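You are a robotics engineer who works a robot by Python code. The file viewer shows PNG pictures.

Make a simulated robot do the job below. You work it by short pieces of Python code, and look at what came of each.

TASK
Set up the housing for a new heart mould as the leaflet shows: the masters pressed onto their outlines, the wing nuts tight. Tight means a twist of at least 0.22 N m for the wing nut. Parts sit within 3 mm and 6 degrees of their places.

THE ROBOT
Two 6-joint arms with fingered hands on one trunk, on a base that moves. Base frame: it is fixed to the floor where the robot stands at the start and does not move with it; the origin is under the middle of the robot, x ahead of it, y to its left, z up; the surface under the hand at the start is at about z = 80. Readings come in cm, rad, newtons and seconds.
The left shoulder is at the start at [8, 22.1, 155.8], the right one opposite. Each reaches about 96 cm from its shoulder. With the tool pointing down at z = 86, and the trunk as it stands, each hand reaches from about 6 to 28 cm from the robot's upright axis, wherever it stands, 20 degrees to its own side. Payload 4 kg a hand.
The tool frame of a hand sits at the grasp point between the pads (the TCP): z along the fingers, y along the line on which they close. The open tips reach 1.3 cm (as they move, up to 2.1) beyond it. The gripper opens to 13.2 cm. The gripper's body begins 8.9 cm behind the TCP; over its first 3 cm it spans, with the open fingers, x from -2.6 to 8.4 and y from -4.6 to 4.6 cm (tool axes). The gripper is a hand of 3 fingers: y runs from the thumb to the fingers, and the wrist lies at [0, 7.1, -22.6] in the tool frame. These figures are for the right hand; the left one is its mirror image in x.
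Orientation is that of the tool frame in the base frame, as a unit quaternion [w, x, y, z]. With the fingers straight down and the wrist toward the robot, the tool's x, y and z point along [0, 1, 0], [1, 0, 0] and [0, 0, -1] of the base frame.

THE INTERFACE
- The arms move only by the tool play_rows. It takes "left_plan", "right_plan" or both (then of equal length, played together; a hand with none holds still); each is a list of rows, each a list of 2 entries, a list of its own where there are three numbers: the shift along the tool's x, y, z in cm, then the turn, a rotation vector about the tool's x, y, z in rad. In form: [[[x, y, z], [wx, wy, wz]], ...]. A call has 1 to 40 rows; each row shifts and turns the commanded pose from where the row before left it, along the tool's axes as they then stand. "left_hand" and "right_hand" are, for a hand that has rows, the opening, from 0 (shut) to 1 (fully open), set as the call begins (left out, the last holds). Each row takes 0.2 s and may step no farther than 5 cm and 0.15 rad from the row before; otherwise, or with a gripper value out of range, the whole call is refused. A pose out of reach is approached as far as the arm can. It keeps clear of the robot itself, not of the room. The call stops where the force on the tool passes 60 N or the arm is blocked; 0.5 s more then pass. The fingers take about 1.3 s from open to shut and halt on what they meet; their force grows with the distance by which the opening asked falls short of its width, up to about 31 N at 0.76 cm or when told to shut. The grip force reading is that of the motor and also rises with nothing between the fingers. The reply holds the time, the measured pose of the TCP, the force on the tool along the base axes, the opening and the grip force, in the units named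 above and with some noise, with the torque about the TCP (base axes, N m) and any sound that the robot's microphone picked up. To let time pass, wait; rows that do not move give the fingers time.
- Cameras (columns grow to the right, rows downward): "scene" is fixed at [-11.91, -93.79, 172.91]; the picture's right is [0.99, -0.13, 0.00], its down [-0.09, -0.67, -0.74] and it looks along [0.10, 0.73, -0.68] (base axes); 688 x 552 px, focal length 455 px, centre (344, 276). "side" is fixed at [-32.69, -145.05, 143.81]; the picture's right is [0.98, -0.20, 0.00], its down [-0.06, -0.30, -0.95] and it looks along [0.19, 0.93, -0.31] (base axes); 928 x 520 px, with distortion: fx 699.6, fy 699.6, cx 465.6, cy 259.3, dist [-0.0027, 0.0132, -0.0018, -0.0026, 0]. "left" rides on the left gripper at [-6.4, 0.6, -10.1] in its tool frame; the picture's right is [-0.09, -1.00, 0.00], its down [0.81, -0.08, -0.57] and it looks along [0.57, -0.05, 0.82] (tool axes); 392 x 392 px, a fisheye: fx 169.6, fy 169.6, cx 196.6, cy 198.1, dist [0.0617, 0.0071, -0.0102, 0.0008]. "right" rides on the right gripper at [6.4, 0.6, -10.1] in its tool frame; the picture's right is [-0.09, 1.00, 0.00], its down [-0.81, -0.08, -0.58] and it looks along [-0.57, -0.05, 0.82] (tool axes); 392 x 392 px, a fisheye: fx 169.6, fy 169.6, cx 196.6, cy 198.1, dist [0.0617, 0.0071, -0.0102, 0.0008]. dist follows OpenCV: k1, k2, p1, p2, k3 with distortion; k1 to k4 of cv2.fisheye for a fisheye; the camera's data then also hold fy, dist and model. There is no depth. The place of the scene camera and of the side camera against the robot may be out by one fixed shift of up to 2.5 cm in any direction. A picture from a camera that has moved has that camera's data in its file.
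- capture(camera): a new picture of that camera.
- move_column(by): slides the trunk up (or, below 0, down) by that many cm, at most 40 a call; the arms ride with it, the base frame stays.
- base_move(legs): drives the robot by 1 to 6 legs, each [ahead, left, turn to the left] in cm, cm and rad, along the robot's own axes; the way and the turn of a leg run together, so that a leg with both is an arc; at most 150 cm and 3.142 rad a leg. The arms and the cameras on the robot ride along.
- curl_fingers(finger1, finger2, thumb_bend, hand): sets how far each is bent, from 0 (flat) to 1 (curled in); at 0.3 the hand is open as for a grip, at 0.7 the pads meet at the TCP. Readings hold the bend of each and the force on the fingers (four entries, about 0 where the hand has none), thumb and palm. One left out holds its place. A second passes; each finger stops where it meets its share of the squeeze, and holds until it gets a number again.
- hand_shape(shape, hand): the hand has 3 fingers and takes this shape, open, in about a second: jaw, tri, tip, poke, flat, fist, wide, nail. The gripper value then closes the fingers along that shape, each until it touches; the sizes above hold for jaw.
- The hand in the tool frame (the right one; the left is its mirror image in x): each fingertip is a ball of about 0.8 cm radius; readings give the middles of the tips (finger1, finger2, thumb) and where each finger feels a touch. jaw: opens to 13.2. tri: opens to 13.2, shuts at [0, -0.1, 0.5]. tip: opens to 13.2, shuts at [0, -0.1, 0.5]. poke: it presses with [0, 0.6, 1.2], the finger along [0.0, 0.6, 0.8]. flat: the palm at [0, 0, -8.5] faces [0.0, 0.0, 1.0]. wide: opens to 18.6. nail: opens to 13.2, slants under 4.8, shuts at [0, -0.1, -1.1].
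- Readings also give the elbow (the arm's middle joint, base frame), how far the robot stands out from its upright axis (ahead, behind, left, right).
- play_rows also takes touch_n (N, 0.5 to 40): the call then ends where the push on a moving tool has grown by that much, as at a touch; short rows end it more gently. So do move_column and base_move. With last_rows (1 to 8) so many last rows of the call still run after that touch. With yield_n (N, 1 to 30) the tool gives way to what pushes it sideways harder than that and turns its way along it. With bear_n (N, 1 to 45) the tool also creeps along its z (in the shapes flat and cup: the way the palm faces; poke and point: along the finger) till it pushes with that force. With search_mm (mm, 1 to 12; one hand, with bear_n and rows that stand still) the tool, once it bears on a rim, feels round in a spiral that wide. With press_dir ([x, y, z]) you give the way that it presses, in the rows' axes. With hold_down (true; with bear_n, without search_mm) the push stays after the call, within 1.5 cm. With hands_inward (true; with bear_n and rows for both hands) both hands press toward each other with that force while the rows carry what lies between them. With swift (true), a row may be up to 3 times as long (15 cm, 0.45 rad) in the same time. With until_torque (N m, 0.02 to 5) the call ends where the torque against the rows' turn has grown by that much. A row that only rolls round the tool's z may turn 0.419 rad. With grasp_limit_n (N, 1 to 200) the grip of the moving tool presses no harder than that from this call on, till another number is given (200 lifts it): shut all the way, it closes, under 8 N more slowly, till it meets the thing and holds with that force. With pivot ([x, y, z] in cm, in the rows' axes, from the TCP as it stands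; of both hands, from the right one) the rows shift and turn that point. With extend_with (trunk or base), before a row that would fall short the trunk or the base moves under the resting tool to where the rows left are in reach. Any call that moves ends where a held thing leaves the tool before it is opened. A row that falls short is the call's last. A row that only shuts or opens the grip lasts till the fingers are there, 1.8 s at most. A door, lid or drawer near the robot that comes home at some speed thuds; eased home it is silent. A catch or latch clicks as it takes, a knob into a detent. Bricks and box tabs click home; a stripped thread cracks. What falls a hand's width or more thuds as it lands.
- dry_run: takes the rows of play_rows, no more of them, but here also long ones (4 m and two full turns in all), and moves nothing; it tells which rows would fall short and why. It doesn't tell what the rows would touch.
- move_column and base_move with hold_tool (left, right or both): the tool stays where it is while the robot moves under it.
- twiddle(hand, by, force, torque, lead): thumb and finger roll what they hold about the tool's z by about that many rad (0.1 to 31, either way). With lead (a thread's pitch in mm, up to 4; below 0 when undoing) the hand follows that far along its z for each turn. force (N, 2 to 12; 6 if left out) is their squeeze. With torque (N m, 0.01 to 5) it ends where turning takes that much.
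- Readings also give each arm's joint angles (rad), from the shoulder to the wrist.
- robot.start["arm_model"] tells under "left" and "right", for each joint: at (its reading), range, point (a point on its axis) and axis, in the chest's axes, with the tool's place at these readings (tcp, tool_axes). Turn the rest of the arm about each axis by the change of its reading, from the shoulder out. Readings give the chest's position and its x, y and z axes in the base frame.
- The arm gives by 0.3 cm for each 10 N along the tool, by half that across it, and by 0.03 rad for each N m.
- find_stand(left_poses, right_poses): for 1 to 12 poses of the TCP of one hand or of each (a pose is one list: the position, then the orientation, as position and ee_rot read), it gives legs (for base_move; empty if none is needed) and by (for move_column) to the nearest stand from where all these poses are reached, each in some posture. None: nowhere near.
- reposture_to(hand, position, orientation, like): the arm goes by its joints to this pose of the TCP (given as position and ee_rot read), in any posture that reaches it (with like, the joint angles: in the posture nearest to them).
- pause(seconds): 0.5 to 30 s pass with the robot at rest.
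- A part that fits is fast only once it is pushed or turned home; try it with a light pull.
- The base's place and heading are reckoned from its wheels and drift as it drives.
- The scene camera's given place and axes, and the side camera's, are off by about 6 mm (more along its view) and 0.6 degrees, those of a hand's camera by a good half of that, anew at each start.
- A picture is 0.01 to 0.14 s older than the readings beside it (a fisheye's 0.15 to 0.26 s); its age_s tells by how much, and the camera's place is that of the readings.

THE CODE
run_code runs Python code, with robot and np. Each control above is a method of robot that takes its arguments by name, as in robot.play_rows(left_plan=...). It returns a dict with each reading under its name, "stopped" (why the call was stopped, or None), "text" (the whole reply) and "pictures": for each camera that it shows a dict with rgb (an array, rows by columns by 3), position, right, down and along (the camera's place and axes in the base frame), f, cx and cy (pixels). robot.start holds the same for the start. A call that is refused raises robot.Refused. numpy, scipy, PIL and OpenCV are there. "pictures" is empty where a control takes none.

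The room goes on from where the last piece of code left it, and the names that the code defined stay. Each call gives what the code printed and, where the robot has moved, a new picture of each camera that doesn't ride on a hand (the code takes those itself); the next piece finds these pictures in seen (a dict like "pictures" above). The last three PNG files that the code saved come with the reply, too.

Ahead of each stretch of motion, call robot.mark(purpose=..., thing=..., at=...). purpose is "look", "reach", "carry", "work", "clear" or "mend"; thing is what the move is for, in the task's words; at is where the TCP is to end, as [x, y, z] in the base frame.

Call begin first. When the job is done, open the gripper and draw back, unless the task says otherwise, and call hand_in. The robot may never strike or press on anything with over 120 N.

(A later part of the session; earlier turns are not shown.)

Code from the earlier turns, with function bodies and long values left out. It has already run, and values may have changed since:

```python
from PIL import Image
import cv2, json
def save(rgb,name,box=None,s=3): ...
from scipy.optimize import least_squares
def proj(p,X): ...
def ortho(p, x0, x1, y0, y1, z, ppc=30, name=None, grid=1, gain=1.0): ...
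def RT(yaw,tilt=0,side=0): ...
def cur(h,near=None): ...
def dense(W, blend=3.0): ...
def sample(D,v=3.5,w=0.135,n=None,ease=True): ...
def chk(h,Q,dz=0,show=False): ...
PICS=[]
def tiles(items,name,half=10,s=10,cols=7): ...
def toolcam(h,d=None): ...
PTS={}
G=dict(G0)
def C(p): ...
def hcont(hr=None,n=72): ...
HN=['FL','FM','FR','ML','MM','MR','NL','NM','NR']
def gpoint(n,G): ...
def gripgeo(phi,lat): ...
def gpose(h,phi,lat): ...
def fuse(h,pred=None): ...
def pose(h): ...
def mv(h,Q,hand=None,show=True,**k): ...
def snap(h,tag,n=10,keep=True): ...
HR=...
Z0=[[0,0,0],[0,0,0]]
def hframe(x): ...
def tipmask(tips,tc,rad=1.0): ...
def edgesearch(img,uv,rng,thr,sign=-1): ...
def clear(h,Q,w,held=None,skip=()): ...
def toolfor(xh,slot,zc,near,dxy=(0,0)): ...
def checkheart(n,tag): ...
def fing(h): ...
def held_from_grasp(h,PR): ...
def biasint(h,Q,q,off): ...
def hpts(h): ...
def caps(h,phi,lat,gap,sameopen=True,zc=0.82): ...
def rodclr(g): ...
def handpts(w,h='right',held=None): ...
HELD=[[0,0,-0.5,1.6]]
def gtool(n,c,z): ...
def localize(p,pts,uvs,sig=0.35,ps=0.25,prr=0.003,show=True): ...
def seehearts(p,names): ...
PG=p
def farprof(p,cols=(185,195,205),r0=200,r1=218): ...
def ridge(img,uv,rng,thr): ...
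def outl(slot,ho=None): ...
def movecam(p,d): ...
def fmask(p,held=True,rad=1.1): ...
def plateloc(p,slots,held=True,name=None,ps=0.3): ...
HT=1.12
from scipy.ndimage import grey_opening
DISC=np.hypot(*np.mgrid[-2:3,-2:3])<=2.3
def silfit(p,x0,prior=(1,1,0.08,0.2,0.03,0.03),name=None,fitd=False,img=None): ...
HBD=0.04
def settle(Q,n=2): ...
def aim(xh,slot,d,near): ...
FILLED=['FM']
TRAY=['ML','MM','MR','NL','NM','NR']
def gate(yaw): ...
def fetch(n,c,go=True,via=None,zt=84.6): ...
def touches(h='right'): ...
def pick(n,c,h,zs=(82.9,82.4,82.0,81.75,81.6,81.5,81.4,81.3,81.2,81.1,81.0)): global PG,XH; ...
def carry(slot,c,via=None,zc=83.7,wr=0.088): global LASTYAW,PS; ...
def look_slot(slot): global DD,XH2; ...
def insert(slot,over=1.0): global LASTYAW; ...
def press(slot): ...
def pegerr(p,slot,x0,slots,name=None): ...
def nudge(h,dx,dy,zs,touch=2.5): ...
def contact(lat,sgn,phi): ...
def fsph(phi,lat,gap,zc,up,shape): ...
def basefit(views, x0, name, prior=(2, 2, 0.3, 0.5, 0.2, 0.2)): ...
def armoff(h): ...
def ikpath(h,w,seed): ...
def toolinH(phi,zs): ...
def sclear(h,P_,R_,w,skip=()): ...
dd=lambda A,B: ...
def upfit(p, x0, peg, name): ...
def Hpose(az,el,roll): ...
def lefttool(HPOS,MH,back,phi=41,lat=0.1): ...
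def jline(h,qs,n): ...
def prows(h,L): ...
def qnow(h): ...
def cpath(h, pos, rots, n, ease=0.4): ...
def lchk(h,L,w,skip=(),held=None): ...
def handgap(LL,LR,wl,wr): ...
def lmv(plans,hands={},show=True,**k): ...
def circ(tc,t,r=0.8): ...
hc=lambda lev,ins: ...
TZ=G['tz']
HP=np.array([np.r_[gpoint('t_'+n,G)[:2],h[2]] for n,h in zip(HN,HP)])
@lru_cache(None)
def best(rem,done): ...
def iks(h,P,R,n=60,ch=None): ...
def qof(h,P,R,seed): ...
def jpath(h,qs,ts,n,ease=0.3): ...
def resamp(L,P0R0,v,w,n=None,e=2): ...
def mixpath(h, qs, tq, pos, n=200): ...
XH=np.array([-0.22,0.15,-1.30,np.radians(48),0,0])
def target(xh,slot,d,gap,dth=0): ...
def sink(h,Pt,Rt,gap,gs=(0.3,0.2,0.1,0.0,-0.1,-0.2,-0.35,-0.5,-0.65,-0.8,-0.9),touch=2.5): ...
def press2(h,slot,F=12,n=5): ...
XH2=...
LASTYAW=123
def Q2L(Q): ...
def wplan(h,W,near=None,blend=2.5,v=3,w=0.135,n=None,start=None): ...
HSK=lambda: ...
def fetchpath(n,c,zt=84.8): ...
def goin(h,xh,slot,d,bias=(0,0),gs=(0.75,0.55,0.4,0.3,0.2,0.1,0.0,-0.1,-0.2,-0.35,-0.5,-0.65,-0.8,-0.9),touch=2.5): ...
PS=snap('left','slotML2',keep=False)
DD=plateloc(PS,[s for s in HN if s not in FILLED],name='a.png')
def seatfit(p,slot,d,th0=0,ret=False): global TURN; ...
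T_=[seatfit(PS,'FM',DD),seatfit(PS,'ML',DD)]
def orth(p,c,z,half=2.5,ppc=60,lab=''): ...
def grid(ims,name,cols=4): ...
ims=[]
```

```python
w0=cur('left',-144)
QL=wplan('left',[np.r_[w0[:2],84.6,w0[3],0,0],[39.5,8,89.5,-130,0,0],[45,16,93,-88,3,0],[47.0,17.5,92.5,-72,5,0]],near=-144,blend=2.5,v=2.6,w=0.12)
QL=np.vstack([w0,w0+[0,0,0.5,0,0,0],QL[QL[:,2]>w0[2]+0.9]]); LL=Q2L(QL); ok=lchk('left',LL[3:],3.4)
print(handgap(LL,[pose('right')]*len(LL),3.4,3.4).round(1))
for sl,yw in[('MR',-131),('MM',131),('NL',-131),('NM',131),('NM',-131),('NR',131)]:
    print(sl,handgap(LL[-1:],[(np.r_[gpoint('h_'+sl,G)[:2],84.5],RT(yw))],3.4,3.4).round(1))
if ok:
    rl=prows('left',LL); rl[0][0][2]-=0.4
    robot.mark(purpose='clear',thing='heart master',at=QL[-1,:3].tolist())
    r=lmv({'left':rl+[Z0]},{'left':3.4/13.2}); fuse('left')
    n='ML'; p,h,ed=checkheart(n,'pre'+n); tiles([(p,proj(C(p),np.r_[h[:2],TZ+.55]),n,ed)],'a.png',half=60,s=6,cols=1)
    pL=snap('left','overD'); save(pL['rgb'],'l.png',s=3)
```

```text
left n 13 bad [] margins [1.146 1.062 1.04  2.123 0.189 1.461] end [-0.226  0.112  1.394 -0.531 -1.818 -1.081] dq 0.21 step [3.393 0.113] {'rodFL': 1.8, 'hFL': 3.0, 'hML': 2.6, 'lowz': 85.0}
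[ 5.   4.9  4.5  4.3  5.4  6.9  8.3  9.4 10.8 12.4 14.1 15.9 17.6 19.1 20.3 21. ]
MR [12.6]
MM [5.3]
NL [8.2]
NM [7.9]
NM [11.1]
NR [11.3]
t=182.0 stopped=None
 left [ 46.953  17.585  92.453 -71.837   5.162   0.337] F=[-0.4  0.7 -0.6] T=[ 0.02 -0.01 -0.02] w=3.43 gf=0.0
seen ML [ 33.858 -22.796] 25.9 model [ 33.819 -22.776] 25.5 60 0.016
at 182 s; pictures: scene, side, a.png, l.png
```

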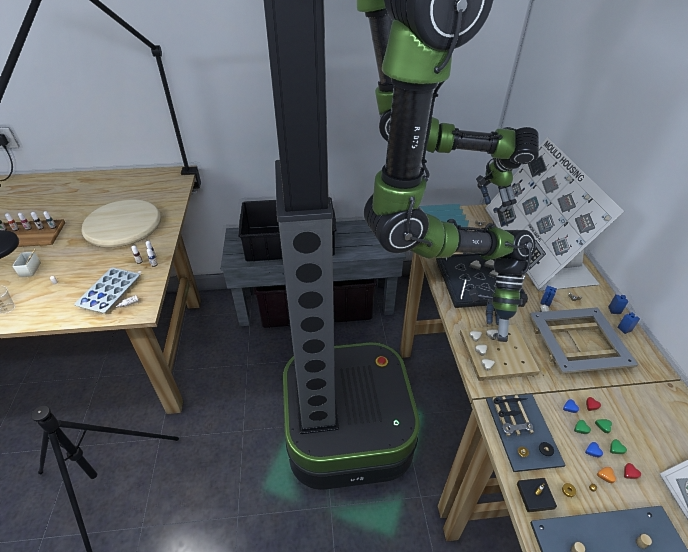

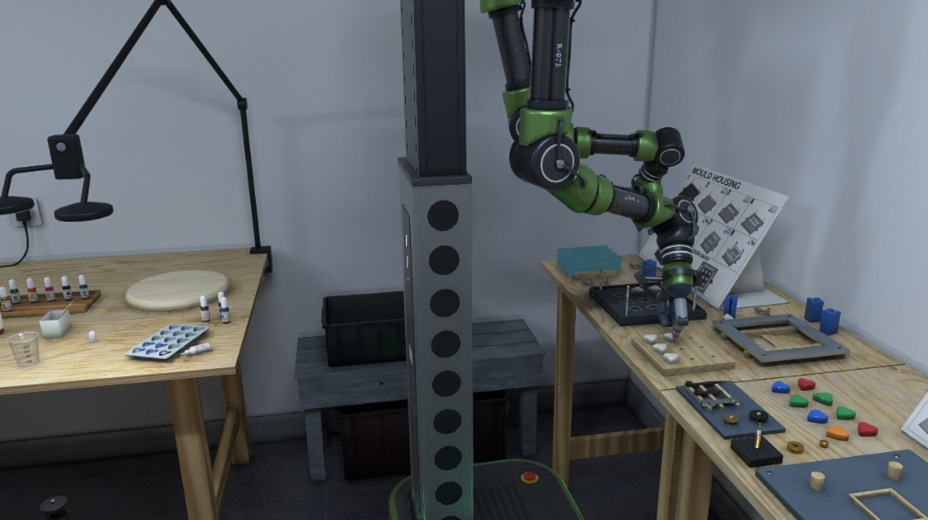

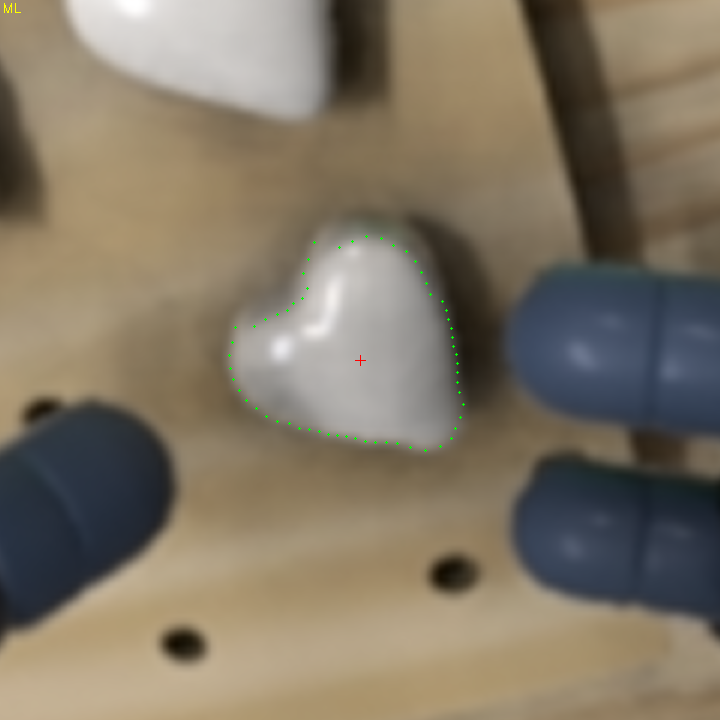

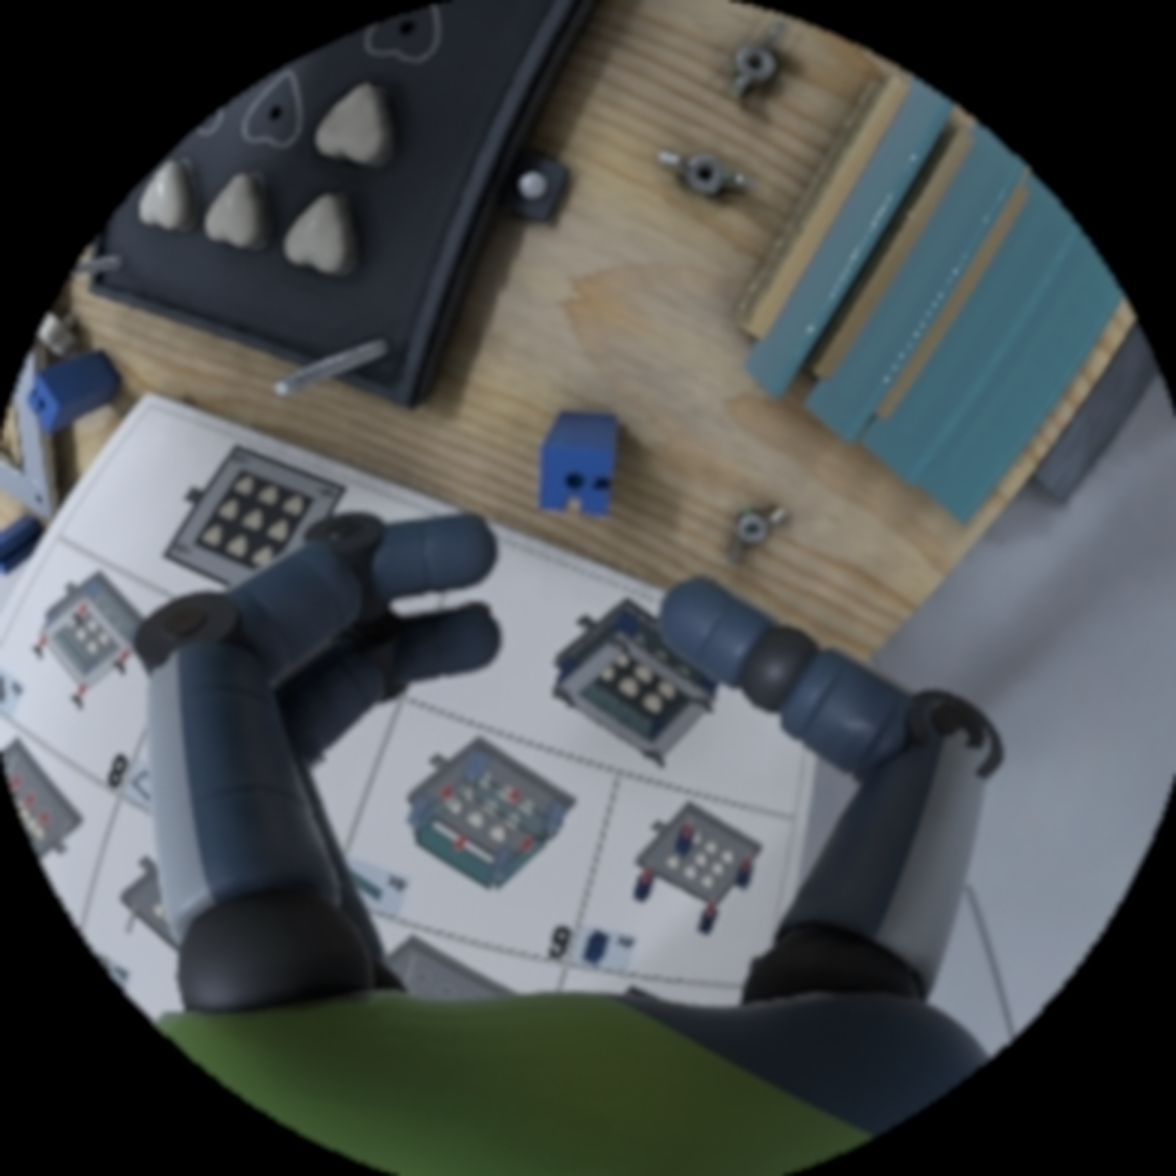

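```python
def heartclear(Q):
    Hs=[gpoint('h_'+s,G)[:2] for s in FILLED]+[HP[HN.index(n),:2] for n in TRAY]; worst=9
    Qd=np.array([np.interp(np.arange(0,len(Q)-.99,0.2),np.arange(len(Q)),Q[:,k]) for k in range(3)]).T
    for q in Qd:
        for c_ in Hs:
            dd_=np.linalg.norm(q[:2]-c_); worst=min(worst,max(dd_-2.2,q[2]-0.65-83.0),max(dd_-3.4,q[2]+0.1-83.0))
    return round(worst,2)
def carry(slot,c,via=None,zc=83.9,zp=84.4,wr=0.088,go=True):
    global LASTYAW,PS,DD,XH2
    w1=toolfor(XH,slot,84.6,-136 if c[0]>0 else 133); w1[4:]=0; w0=cur('right',0); a,b=gate(w1[3]); a[2]=zp; b[2]=zc
    if via is None: via=[b]+([a] if w1[1]>-3 else [])
    w2=w1.copy(); w2[2]=zp
    W=[np.r_[w0[:2],zc,w0[3],0,0]]+via+[w2,w1]
    D=dense([w0+[0,0,1.3,0,0,0]]+W,blend=0.7); Q=sample(D,v=1.4,w=wr)
    Q=settle(np.vstack([w0+[0,0,0.3,0,0,0],w0+[0,0,0.8,0,0,0],w0+[0,0,1.3,0,0,0],Q]))
    ck=chk('right',Q); cl=clear('right',Q,2.2,HELD,skip=HSK()); hc=heartclear(Q); print(ck,cl,'hearts',hc)
    if not go: return Q
    if 'bad=[]' not in ck or min(v for k,v in cl.items())<0.8 or hc<0.5: print('NOT MOVED'); return False
    robot.mark(purpose='carry',thing='heart master',at=[w1[0],w1[1],81.4])
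    k=len(Q) if len(Q)<=40 else len(Q)-39
    for part in([Q[:k],Q[k:]] if k<len(Q) else [Q]):
        r=mv('right',part); fing('right')
        if r['stopped']: return False
    LASTYAW=w1[3]; PS=snap('right','slot'+slot)
    DD=plateloc(PS,[s for s in HN if s not in FILLED],name='a.png'); XH2=silfit(PS,XH,prior=(1,1,0.02,0.2,0.03,0.03),name='b.png'); return True
c=(50,-0.2); ok=pick('ML',c,h); print(ok)
if ok:
    XH=np.array([0.2,0.17,-1.30,np.radians(-50),0,0]); Q=carry('MM',c,go=False); print(len(Q))
```

```text
t=184.2 stopped=stopped in row 8 (right hand): the force on the tool changed by as much as was asked; the commanded pose now lies on the row's line, as far along as the tool got
 right [ 34.134 -22.943  81.468  75.577   0.203   0.064] F=[ 0.6  0.2 -0.4] T=[ 0.02  0.05 -0.03] w=3.44 gf=0.0
 ff [0.0, 0.0, 0.1, 0.0, 0.1, 0.0] tips [[1.18, 2.47, -1.15], [-1.22, 2.46, -1.14], [-0.06, -2.58, -1.18]] [] []
t=186.2 stopped=None
 right [ 34.054 -22.967  81.403  75.527   0.191  -0.028] F=[-0.4 -0.9  2.2] T=[ 0.02  0.02 -0.02] w=2.23 gf=6.3
 ff [2.9, 2.7, 0.1, 0.0, 6.3, 0.0] tips [[1.16, 1.85, -1.11], [-1.14, 1.85, -1.13], [0.0, -1.85, -1.3]] ['right_touch: [[0.93, 1.28, -1.1], [-0.92, 1.28, -1.13], [0.06, -1.38, -1.05]]'] []
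True
n=50 bad=[] margins=[1.306 0.979 1.135 2.127 0.045 0.346] end=[-0.562 -0.115  1.364  0.33  -0.6    2.644] {'rodFL': 3.7, 'rodNR': 2.7, 'lowz': 80.3} hearts 0.84
50
at 186 s; pictures: scene, side
```

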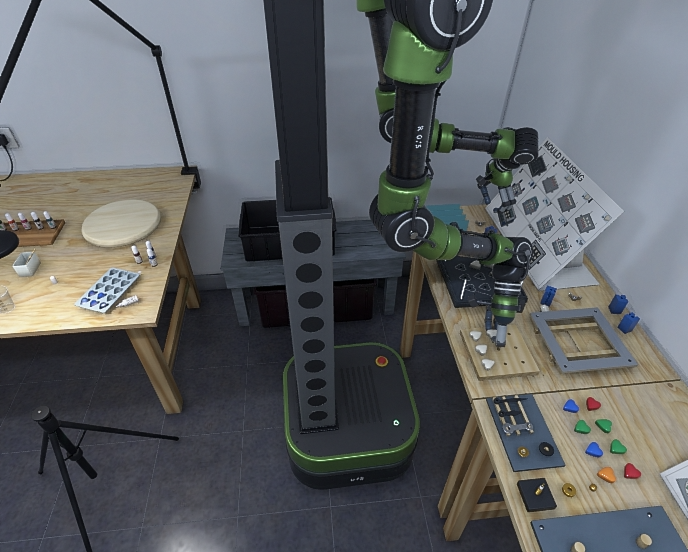

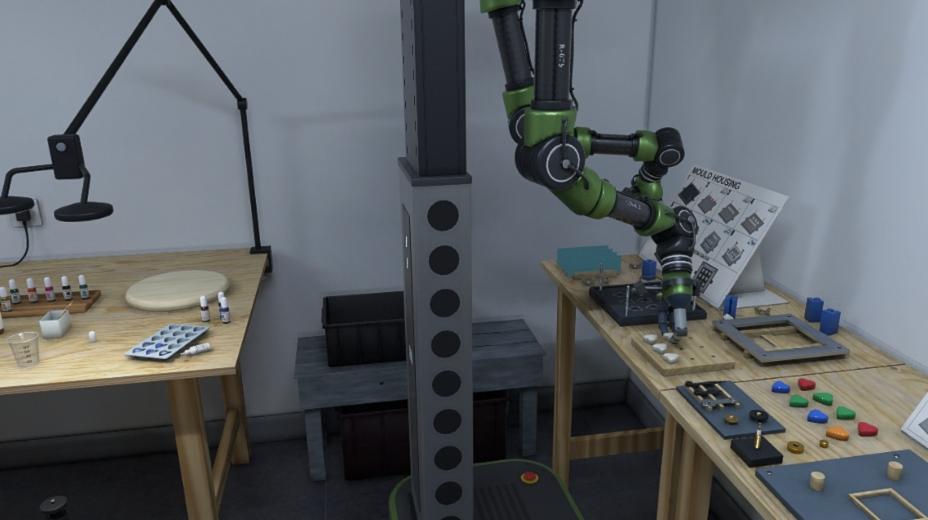

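```python
ok=carry('MM',c); print(ok)
```

```text
n=50 bad=[] margins=[1.306 0.979 1.135 2.127 0.045 0.346] end=[-0.562 -0.115  1.364  0.33  -0.6    2.644] {'rodFL': 3.7, 'rodNR': 2.7, 'lowz': 80.3} hearts 0.84
t=189.0 stopped=None
 right [ 35.067 -21.151  83.895  42.444  -0.238  -0.069] F=[ 0.2  0.2 -0.2] T=[-0.01  0.02  0.  ] w=2.23 gf=5.8
 ff [2.8, 2.4, 0.0, 0.0, 4.9, 0.0] tips [[1.16, 1.85, -1.11], [-1.14, 1.85, -1.13], [0.0, -1.85, -1.3]] ['right_touch: [[0.95, 1.23, -1.1], [-0.84, 1.25, -1.1], [0.23, -1.37, -1.11]]'] []
t=197.0 stopped=None
 right [  38.525   -0.409   83.263 -131.326   -0.016   -0.001] F=[-1.   0.1  0.2] T=[ 0.02 -0.04 -0.01] w=2.22 gf=5.9
 ff [2.1, 2.7, 0.0, 0.0, 4.2, 0.0] tips [[1.16, 1.85, -1.11], [-1.18, 1.87, -1.24], [0.1, -1.98, -1.25]] ['right_touch: [[0.87, 1.2, -1.1], [-0.8, 1.26, -0.89], [0.23, -1.37, -1.02]]'] []
hand offset [-0.057 -0.08   0.022] [ 0.021  0.022 -0.026] {'MM': 21, 'MR': 72, 'NL': 58, 'NM': 2, 'NR': 23} med 0.09
in hand [ 0.255  0.212 -1.292] [-55.297   0.075   0.365] d 0.02 peg tip [0.267 0.209 0.628] [19, 24] 0.43
True
at 197 s; pictures: scene, side, a.png, b.png
```

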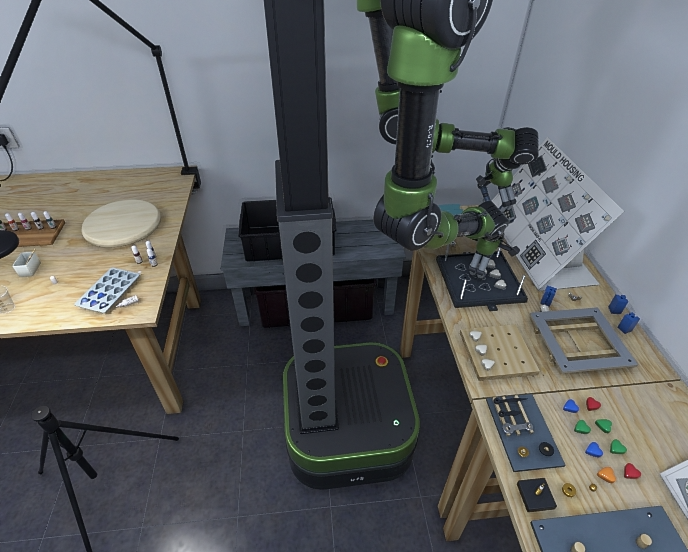

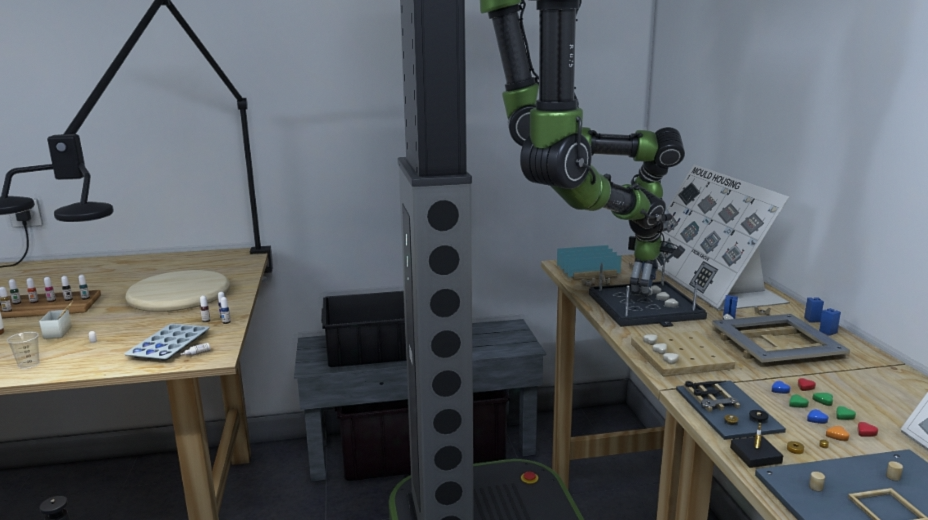

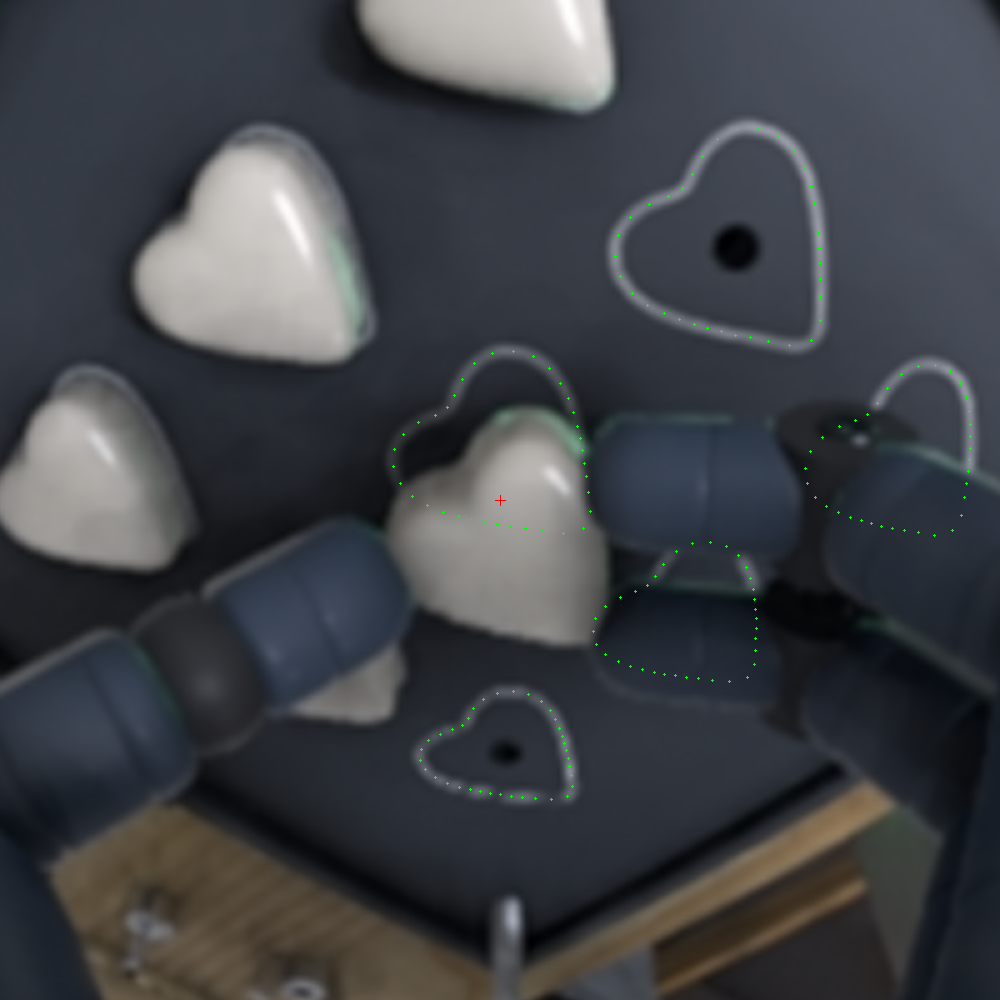

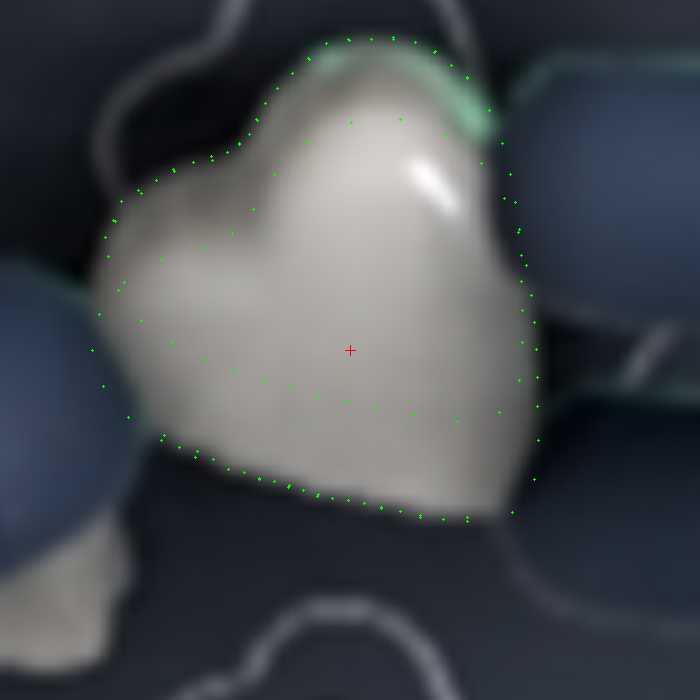

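```python
def finish(h,slot,xh,bias=(0,0)):
    global PS,DD,LASTYAW
    e=goin(h,xh,slot,DD,bias)
    if h=='right': LASTYAW=cur(h,LASTYAW)[3]
    PS=snap(h,'in'+slot,keep=False); DD=plateloc(PS,[s for s in HN if s not in FILLED])
    if e>-0.45: print('RIM'); return False
    tiles([seatfit(PS,slot,DD)],'a.png',half=35,s=10,cols=1)
    if abs(TURN)>3: print('TURNED'); return False
    return press2(h,slot)
print(finish('right','MM',XH2))
```

```text
aim [38.559 -0.291 82.259] [-126.014    0.075   -0.365] gap now 1.0
t=200.4 stopped=None
 right [  38.582   -0.257   81.388 -126.13     0.      -0.178] F=[-0.4 -0.9  1.9] T=[ 0.   -0.05  0.  ] w=2.23 gf=6.1
 ff [2.6, 2.9, 0.0, 0.0, 5.2, 0.0] tips [[1.16, 1.85, -1.11], [-1.18, 1.87, -1.24], [0.02, -1.99, -1.22]] ['right_touch: [[1.02, 1.19, -1.19], [-0.89, 1.29, -0.97], [0.14, -1.27, -1.02]]'] []
peg tip over plate -0.87
hand offset [-0.123 -0.096  0.08 ] [-0.044  0.027 -0.086] {'MM': 5, 'MR': 66, 'NL': 72, 'NM': 33, 'NR': 5} med 0.1
MM dxy [-0.012 -0.017] dz -0.02 turn -2.1 23 0.27
t=201.5 stopped=None
 right [  38.559   -0.202   81.307 -126.145   -0.266   -0.078] F=[-1.9 -1.  12. ] T=[ 0.04 -0.04  0.01] w=2.36 gf=6.2
 ff [4.0, 5.0, 0.1, 0.0, 10.9, 0.1] tips [[1.23, 1.9, -1.22], [-1.17, 1.9, -1.16], [-0.05, -1.95, -1.39]] ['right_touch: [[0.93, 1.28, -0.94], [-0.78, 1.24, -0.87], [0.16, -1.52, -0.84]]'] ['heard: snap']
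True
at 202 s; pictures: scene, side, a.png, r.png
```

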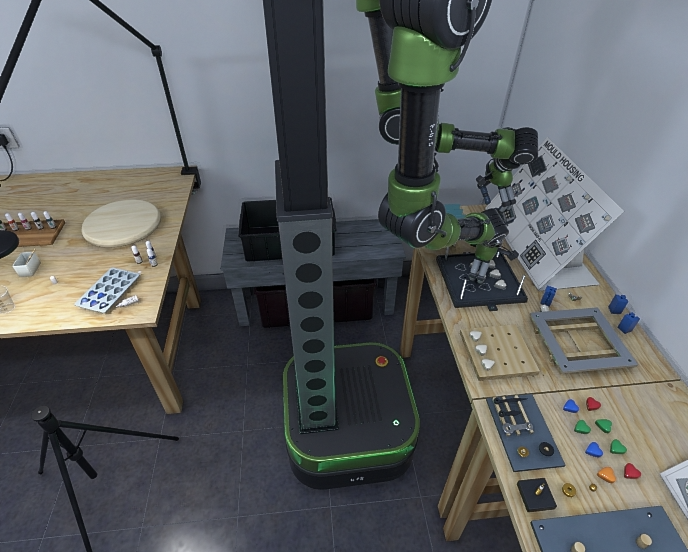

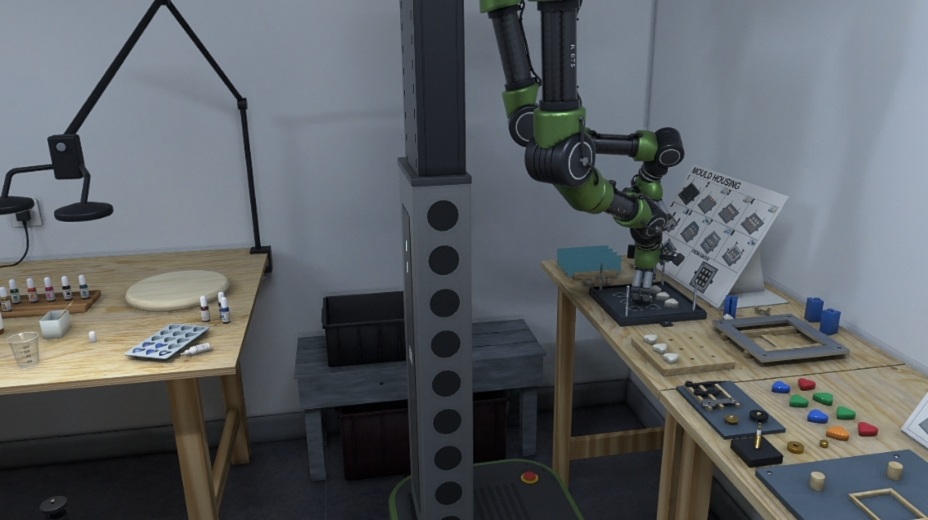

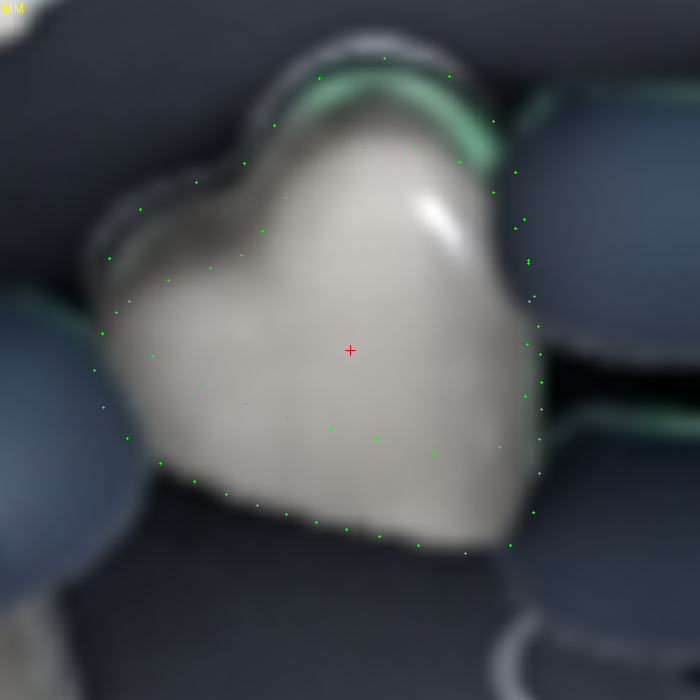

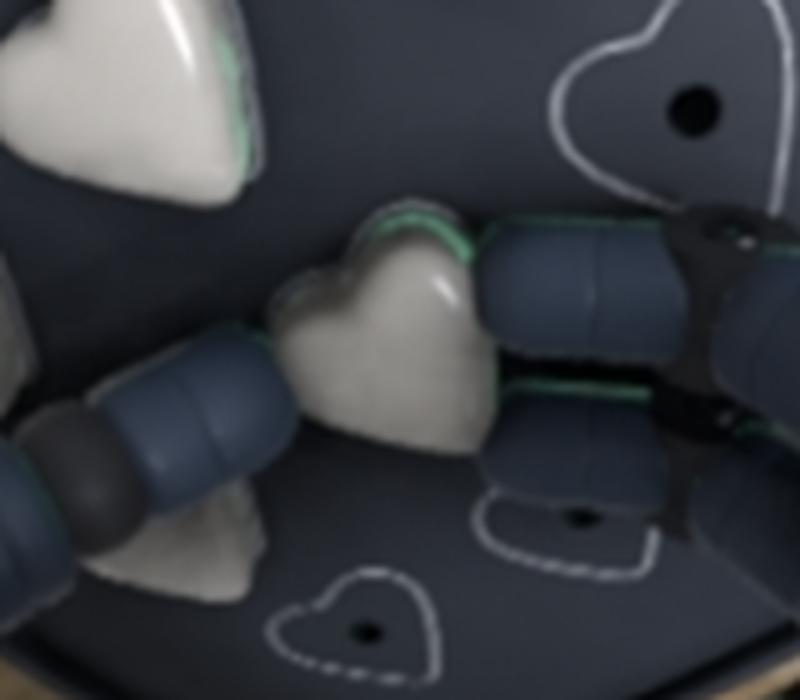

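```python
def heartgap(P,R,w,hs,hand='right'):
    H=handpts(w,hand); H=H[H[:,2]>-6]; X=H[:,:3]@R.T+P; out=9
    for c_ in hs:
        th=c_[2]; K=hcont(HR+0.04)@np.array([[np.cos(th),np.sin(th)],[-np.sin(th),np.cos(th)]])+c_[:2]; K=K.astype(np.float32)
        for x,r_ in zip(X,H[:,3]):
            dh=max(0,-cv2.pointPolygonTest(K,(float(x[0]),float(x[1])),True)); dv=max(0,x[2]-82.9); out=min(out,np.hypot(dh,dv)-r_)
    return round(out,2)
for n in TRAY:
    for rem in([],*[[m] for m in TRAY if m!=n]):
        hs=[HP[HN.index(m)] for m in TRAY if m!=n and m not in rem]
        print(n,'without',rem,{c_:heartgap(gtool(n,c_,81.45)[:3],RT(gtool(n,c_,81.45)[3]),3.4,hs) for c_ in[(50,-.2),(42,-.15),(56,-.2),(-50,.2),(-42,.15),(-56,.2)]})
for sl,others in[('MR',FILLED),('NL',FILLED+['MR']),('NR',FILLED+['MR']),('NM',FILLED+['MR','NL','NR'])]:
    hs=[np.r_[gpoint('h_'+s,G)[:2],np.pi] for s in others]
    print(sl,{(c_,w_):heartgap(np.r_[gpose(np.r_[gpoint('h_'+sl,G)[:2],np.pi],*c_)[:2],81.4],RT(180+c_[0]),w_,hs) for c_ in[(54,-.2),(-54,.2)] for w_ in(2.2,3.4)})
```

```text
NL without [] {(50, -0.2): np.float64(-0.47), (42, -0.15): np.float64(-0.16), (56, -0.2): np.float64(-0.53), (-50, 0.2): np.float64(0.55), (-42, 0.15): np.float64(0.93), (-56, 0.2): np.float64(0.21)}
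NL without ['NM'] {(50, -0.2): np.float64(2.62), (42, -0.15): np.float64(3.09), (56, -0.2): np.float64(2.39), (-50, 0.2): np.float64(4.67), (-42, 0.15): np.float64(5.23), (-56, 0.2): np.float64(4.23)}
NL without ['NR'] {(50, -0.2): np.float64(-0.47), (42, -0.15): np.float64(-0.16), (56, -0.2): np.float64(-0.53), (-50, 0.2): np.float64(0.55), (-42, 0.15): np.float64(0.93), (-56, 0.2): np.float64(0.21)}
NM without [] {(50, -0.2): np.float64(-0.85), (42, -0.15): np.float64(-0.85), (56, -0.2): np.float64(-0.85), (-50, 0.2): np.float64(1.25), (-42, 0.15): np.float64(1.58), (-56, 0.2): np.float64(0.93)}
NM without ['NL'] {(50, -0.2): np.float64(-0.69), (42, -0.15): np.float64(-0.51), (56, -0.2): np.float64(-0.71), (-50, 0.2): np.float64(1.25), (-42, 0.15): np.float64(1.58), (-56, 0.2): np.float64(0.93)}
NM without ['NR'] {(50, -0.2): np.float64(-0.85), (42, -0.15): np.float64(-0.85), (56, -0.2): np.float64(-0.85), (-50, 0.2): np.float64(1.75), (-42, 0.15): np.float64(2.14), (-56, 0.2): np.float64(1.48)}
NR without [] {(50, -0.2): np.float64(-0.6), (42, -0.15): np.float64(-0.2), (56, -0.2): np.float64(-0.85), (-50, 0.2): np.float64(0.89), (-42, 0.15): np.float64(1.31), (-56, 0.2): np.float64(0.59)}
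NR without ['NL'] {(50, -0.2): np.float64(-0.6), (42, -0.15): np.float64(-0.2), (56, -0.2): np.float64(-0.85), (-50, 0.2): np.float64(0.89), (-42, 0.15): np.float64(1.31), (-56, 0.2): np.float64(0.59)}
NR without ['NM'] {(50, -0.2): np.float64(2.61), (42, -0.15): np.float64(3.07), (56, -0.2): np.float64(2.31), (-50, 0.2): np.float64(4.36), (-42, 0.15): np.float64(4.98), (-56, 0.2): np.float64(3.9)}
MR {((54, -0.2), 2.2): np.float64(0.11), ((54, -0.2), 3.4): np.float64(-0.02), ((-54, 0.2), 2.2): np.float64(-0.31), ((-54, 0.2), 3.4): np.float64(-0.45)}
NL {((54, -0.2), 2.2): np.float64(1.69), ((54, -0.2), 3.4): np.float64(1.81), ((-54, 0.2), 2.2): np.float64(0.94), ((-54, 0.2), 3.4): np.float64(0.54)}
NR {((54, -0.2), 2.2): np.float64(0.94), ((54, -0.2), 3.4): np.float64(0.53), ((-54, 0.2), 2.2): np.float64(1.55), ((-54, 0.2), 3.4): np.float64(1.65)}
NM {((54, -0.2), 2.2): np.float64(-0.41), ((54, -0.2), 3.4): np.float64(-0.54), ((-54, 0.2), 2.2): np.float64(-0.31), ((-54, 0.2), 3.4): np.float64(-0.45)}
at 202 s; pictures: none, as the robot has not moved
```

```python
for c_ in[(42,-.15),(46,-.2),(50,-.2),(55,-.2)]: print(c_,gripgeo(*c_).round(2).tolist())
def fetch(n,c,op=3.4,via=None,zt=84.8,go=True):
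    w0=cur('right',LASTYAW); w=gtool(n,c,83.6); a,b=gate(w0[3]); a[2]=b[2]=zt
    if via is None: via=([a] if w0[1]>-3 else [])+[b]
    b=np.array(via[-1]); W=[np.r_[w0[:2],84.4,w0[3],0,0]]+via+[np.r_[w[:2]+(b[:2]-w[:2])*0.1,84.3,w[3]+(b[3]-w[3])*0.08,2,0],w]
    Q=wplan('right',W,near=LASTYAW,blend=2.0,v=2.6); Q=settle(np.vstack([w0,w0+[0,0,0.5,0,0,0],Q[(Q[:,2]>w0[2]+0.9)]]))
    ck=chk('right',Q); cl=clear('right',Q,op,skip=HSK()); print(ck,cl)
    if not go or 'bad=[]' not in ck or min(v for k,v in cl.items())<0.8: print('NOT MOVED'); return None
    robot.mark(purpose='reach',thing='heart master',at=[w[0],w[1],81.5])
    rows=prows('right',Q2L(Q)); rows[0][0][2]-=0.4
    r=lmv({'right':rows},{'right':op/13.2}); fuse('right'); fing('right')
    p,h,ed=checkheart(n,'pre'+n); tiles([(p,proj(C(p),np.r_[h[:2],TZ+.55]),n,ed)],'a.png',half=60,s=6,cols=1); return h
c=(43,-0.17); h=fetch('NL',c,op=3.3,via=[[38.7,-7.5,84.8,-100,0,0],[37.5,-14.5,84.8,-65,0,0],[33,-19.5,84.4,10,6,0]])
```

```text
(42, -0.15) [[2.39, -0.8], [1.71, 21.63], [2.05, -21.37]]
(46, -0.2) [[2.39, -4.35], [1.76, 18.19], [1.99, -20.52]]
(50, -0.2) [[2.39, -6.37], [1.79, 16.8], [1.95, -18.48]]
(55, -0.2) [[2.37, -10.41], [1.83, 14.84], [1.88, -17.84]]
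n=31 bad=[] margins=[1.32  0.9   1.044 2.132 0.095 0.536] end=[-0.217 -0.25   1.497 -0.514 -1.73  -0.814] {'rodFL': 3.5, 'rodNR': 1.3, 'lowz': 81.6}
t=208.0 stopped=None
 right [ 29.396 -23.068  83.58   61.833  -0.321   0.382] F=[ 0.7 -0.2 -0.2] T=[ 0.   -0.01  0.  ] w=3.31 gf=0.0
 ff [0.1, 0.0, 0.1, 0.0, 0.1, 0.0] tips [[1.18, 2.37, -1.16], [-1.12, 2.45, -1.11], [0.07, -2.65, -1.15]] [] []
seen NL [ 29.357 -22.672] 19.0 model [ 29.306 -22.715] 18.5 54 0.027
at 208 s; pictures: scene, side, a.png
```

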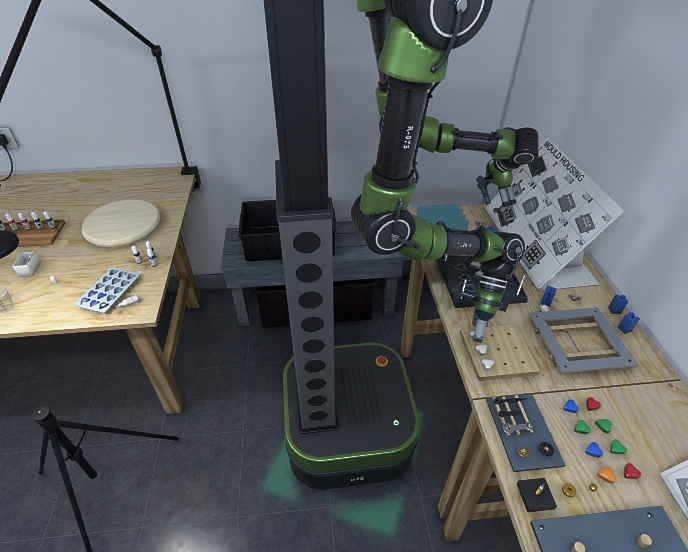

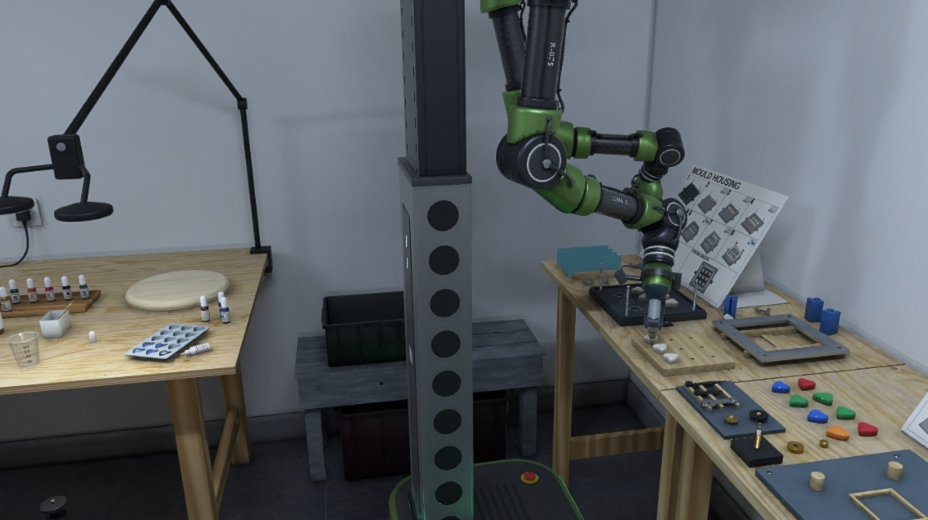

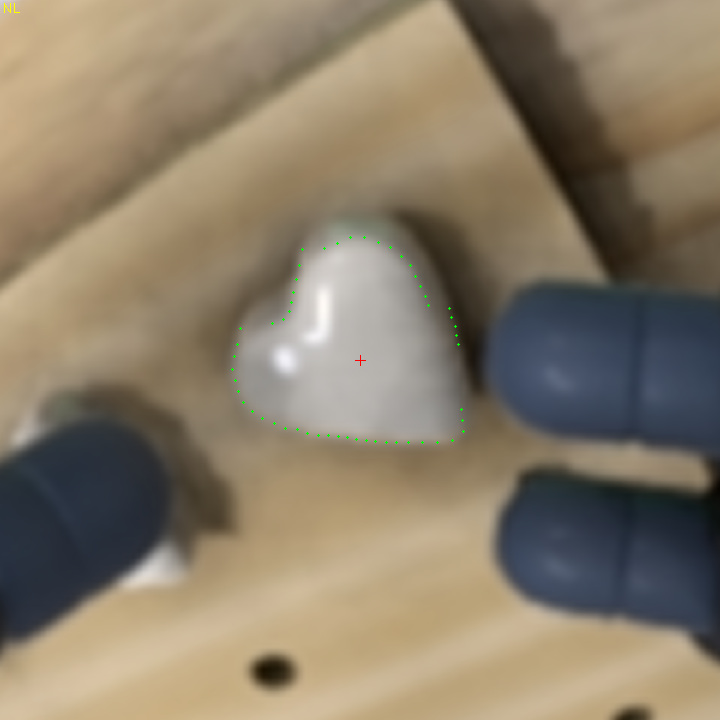

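```python
ok=pick('NL',c,h); print(ok); save(PG['rgb'],'r.png',box=(120,120,280,260),s=5)
if ok:
    XH=np.array([0.2,0.17,-1.30,np.radians(-51),0,0]); VIA=[[33.5,-20,83.9,0,0,0],[38,-14.5,83.9,-75,0,0]]; Q=carry('MR',c,via=VIA,go=False); print(len(Q))
```

```text
t=210.5 stopped=stopped in row 10 (right hand): the force on the tool changed by as much as was asked; the commanded pose now lies on the row's line, as far along as the tool got
 right [ 29.396 -22.878  81.503  61.365  -0.228  -0.138] F=[ 0.3 -0.6  1.4] T=[-0.05  0.04  0.03] w=3.32 gf=0.2
 ff [0.0, 0.0, 0.0, 0.0, 1.4, 0.0] tips [[1.18, 2.37, -1.16], [-1.12, 2.45, -1.11], [-0.08, -2.47, -1.25]] ['right_touch: [-, -, [0.11, -2.47, -0.1]]'] []
t=212.8 stopped=None
 right [ 29.393 -22.846  81.399  61.376  -0.247  -0.153] F=[-0.3 -0.8  2.9] T=[-0.04  0.03  0.03] w=2.45 gf=5.5
 ff [1.6, 2.2, 0.0, 0.0, 5.8, 0.0] tips [[1.21, 1.72, -1.22], [-1.26, 1.99, -1.07], [0.04, -2.09, -1.3]] ['right_touch: [[0.83, 1.04, -1.17], [-1.01, 1.33, -1.13], [-0.04, -1.62, -0.82]]'] []
True
n=46 bad=[] margins=[1.44  0.905 1.072 2.125 0.041 0.572] end=[-0.428 -0.169  1.413  0.468 -0.652  2.415] {'rodNR': 2.0, 'lowz': 80.3} hearts 0.84
46
at 213 s; pictures: scene, side, r.png
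```

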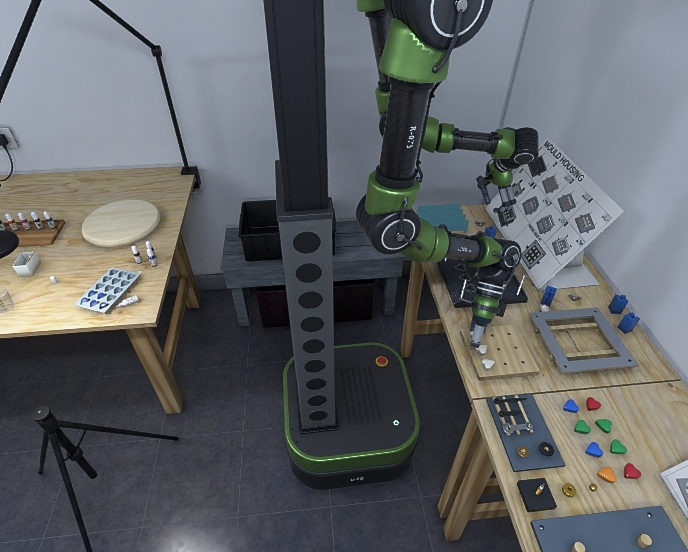

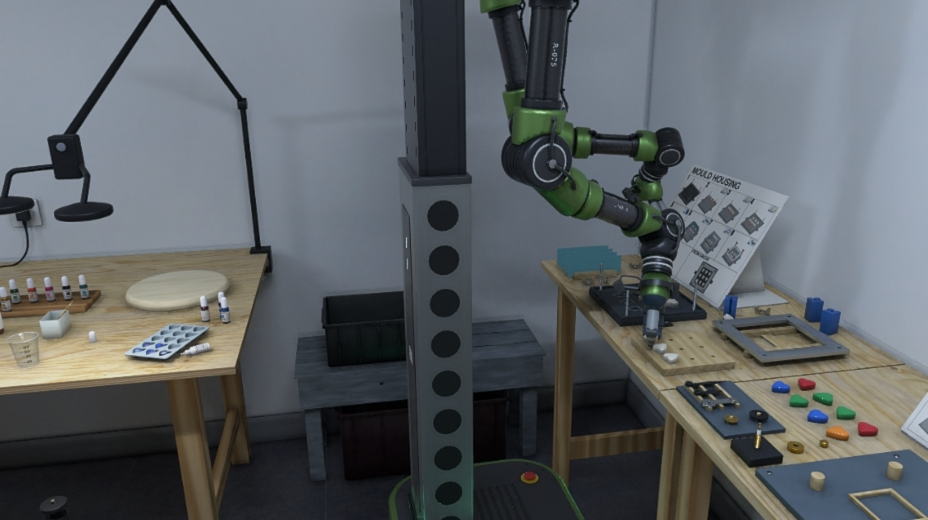

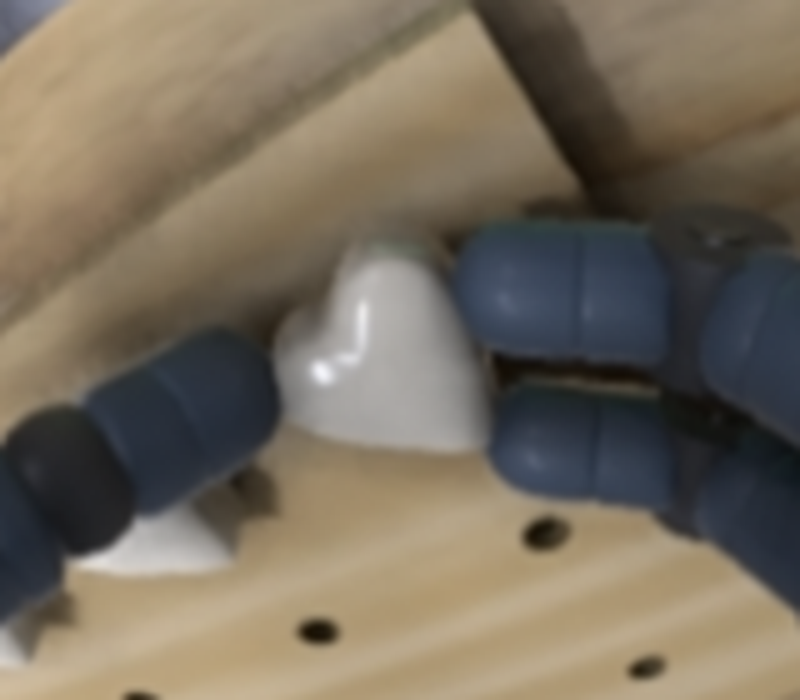

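```python
XH=np.array([0.2,0.1,-1.30,np.radians(-45),0,0]); ok=carry('MR',c,via=VIA); print(ok)
```

```text
n=47 bad=[] margins=[1.416 0.905 1.072 2.125 0.041 0.386] end=[-0.451 -0.177  1.42   0.356 -0.602  2.604] {'rodNR': 1.7, 'lowz': 80.3} hearts 0.89
t=214.9 stopped=None
 right [ 30.669 -21.958  83.887  42.96    0.155   0.021] F=[0.1 0.7 0.2] T=[-0.01  0.04 -0.01] w=2.44 gf=5.7
 ff [1.5, 2.1, 0.0, 0.0, 3.6, 0.0] tips [[1.21, 1.72, -1.22], [-1.26, 1.99, -1.07], [0.04, -2.09, -1.3]] ['right_touch: [[0.82, 1.14, -1.08], [-1.01, 1.36, -1.15], [0.02, -1.48, -1.12]]'] []
t=222.9 stopped=None
 right [  38.523   -5.011   83.325 -136.399   -0.111   -0.024] F=[-0.6  1.  -0.4] T=[ 0.    0.   -0.01] w=2.31 gf=6.3
 ff [1.9, 2.7, 0.0, 0.0, 4.4, 0.0] tips [[1.21, 1.72, -1.22], [-1.16, 2.0, -1.24], [0.0, -2.12, -1.18]] ['right_touch: [[0.83, 1.16, -0.83], [-0.93, 1.42, -0.97], [0.07, -1.33, -0.99]]'] []
hand offset [-0.066 -0.066  0.01 ] [-0.011  0.033 -0.204] {'MR': 19, 'NL': 70, 'NM': 59, 'NR': 2} med 0.12
in hand [ 0.084  0.165 -1.291] [-44.085  -2.515   0.426] d 0.02 peg tip [0.098 0.249 0.627] [21, 25] 0.49
True
at 223 s; pictures: scene, side, a.png, b.png
```

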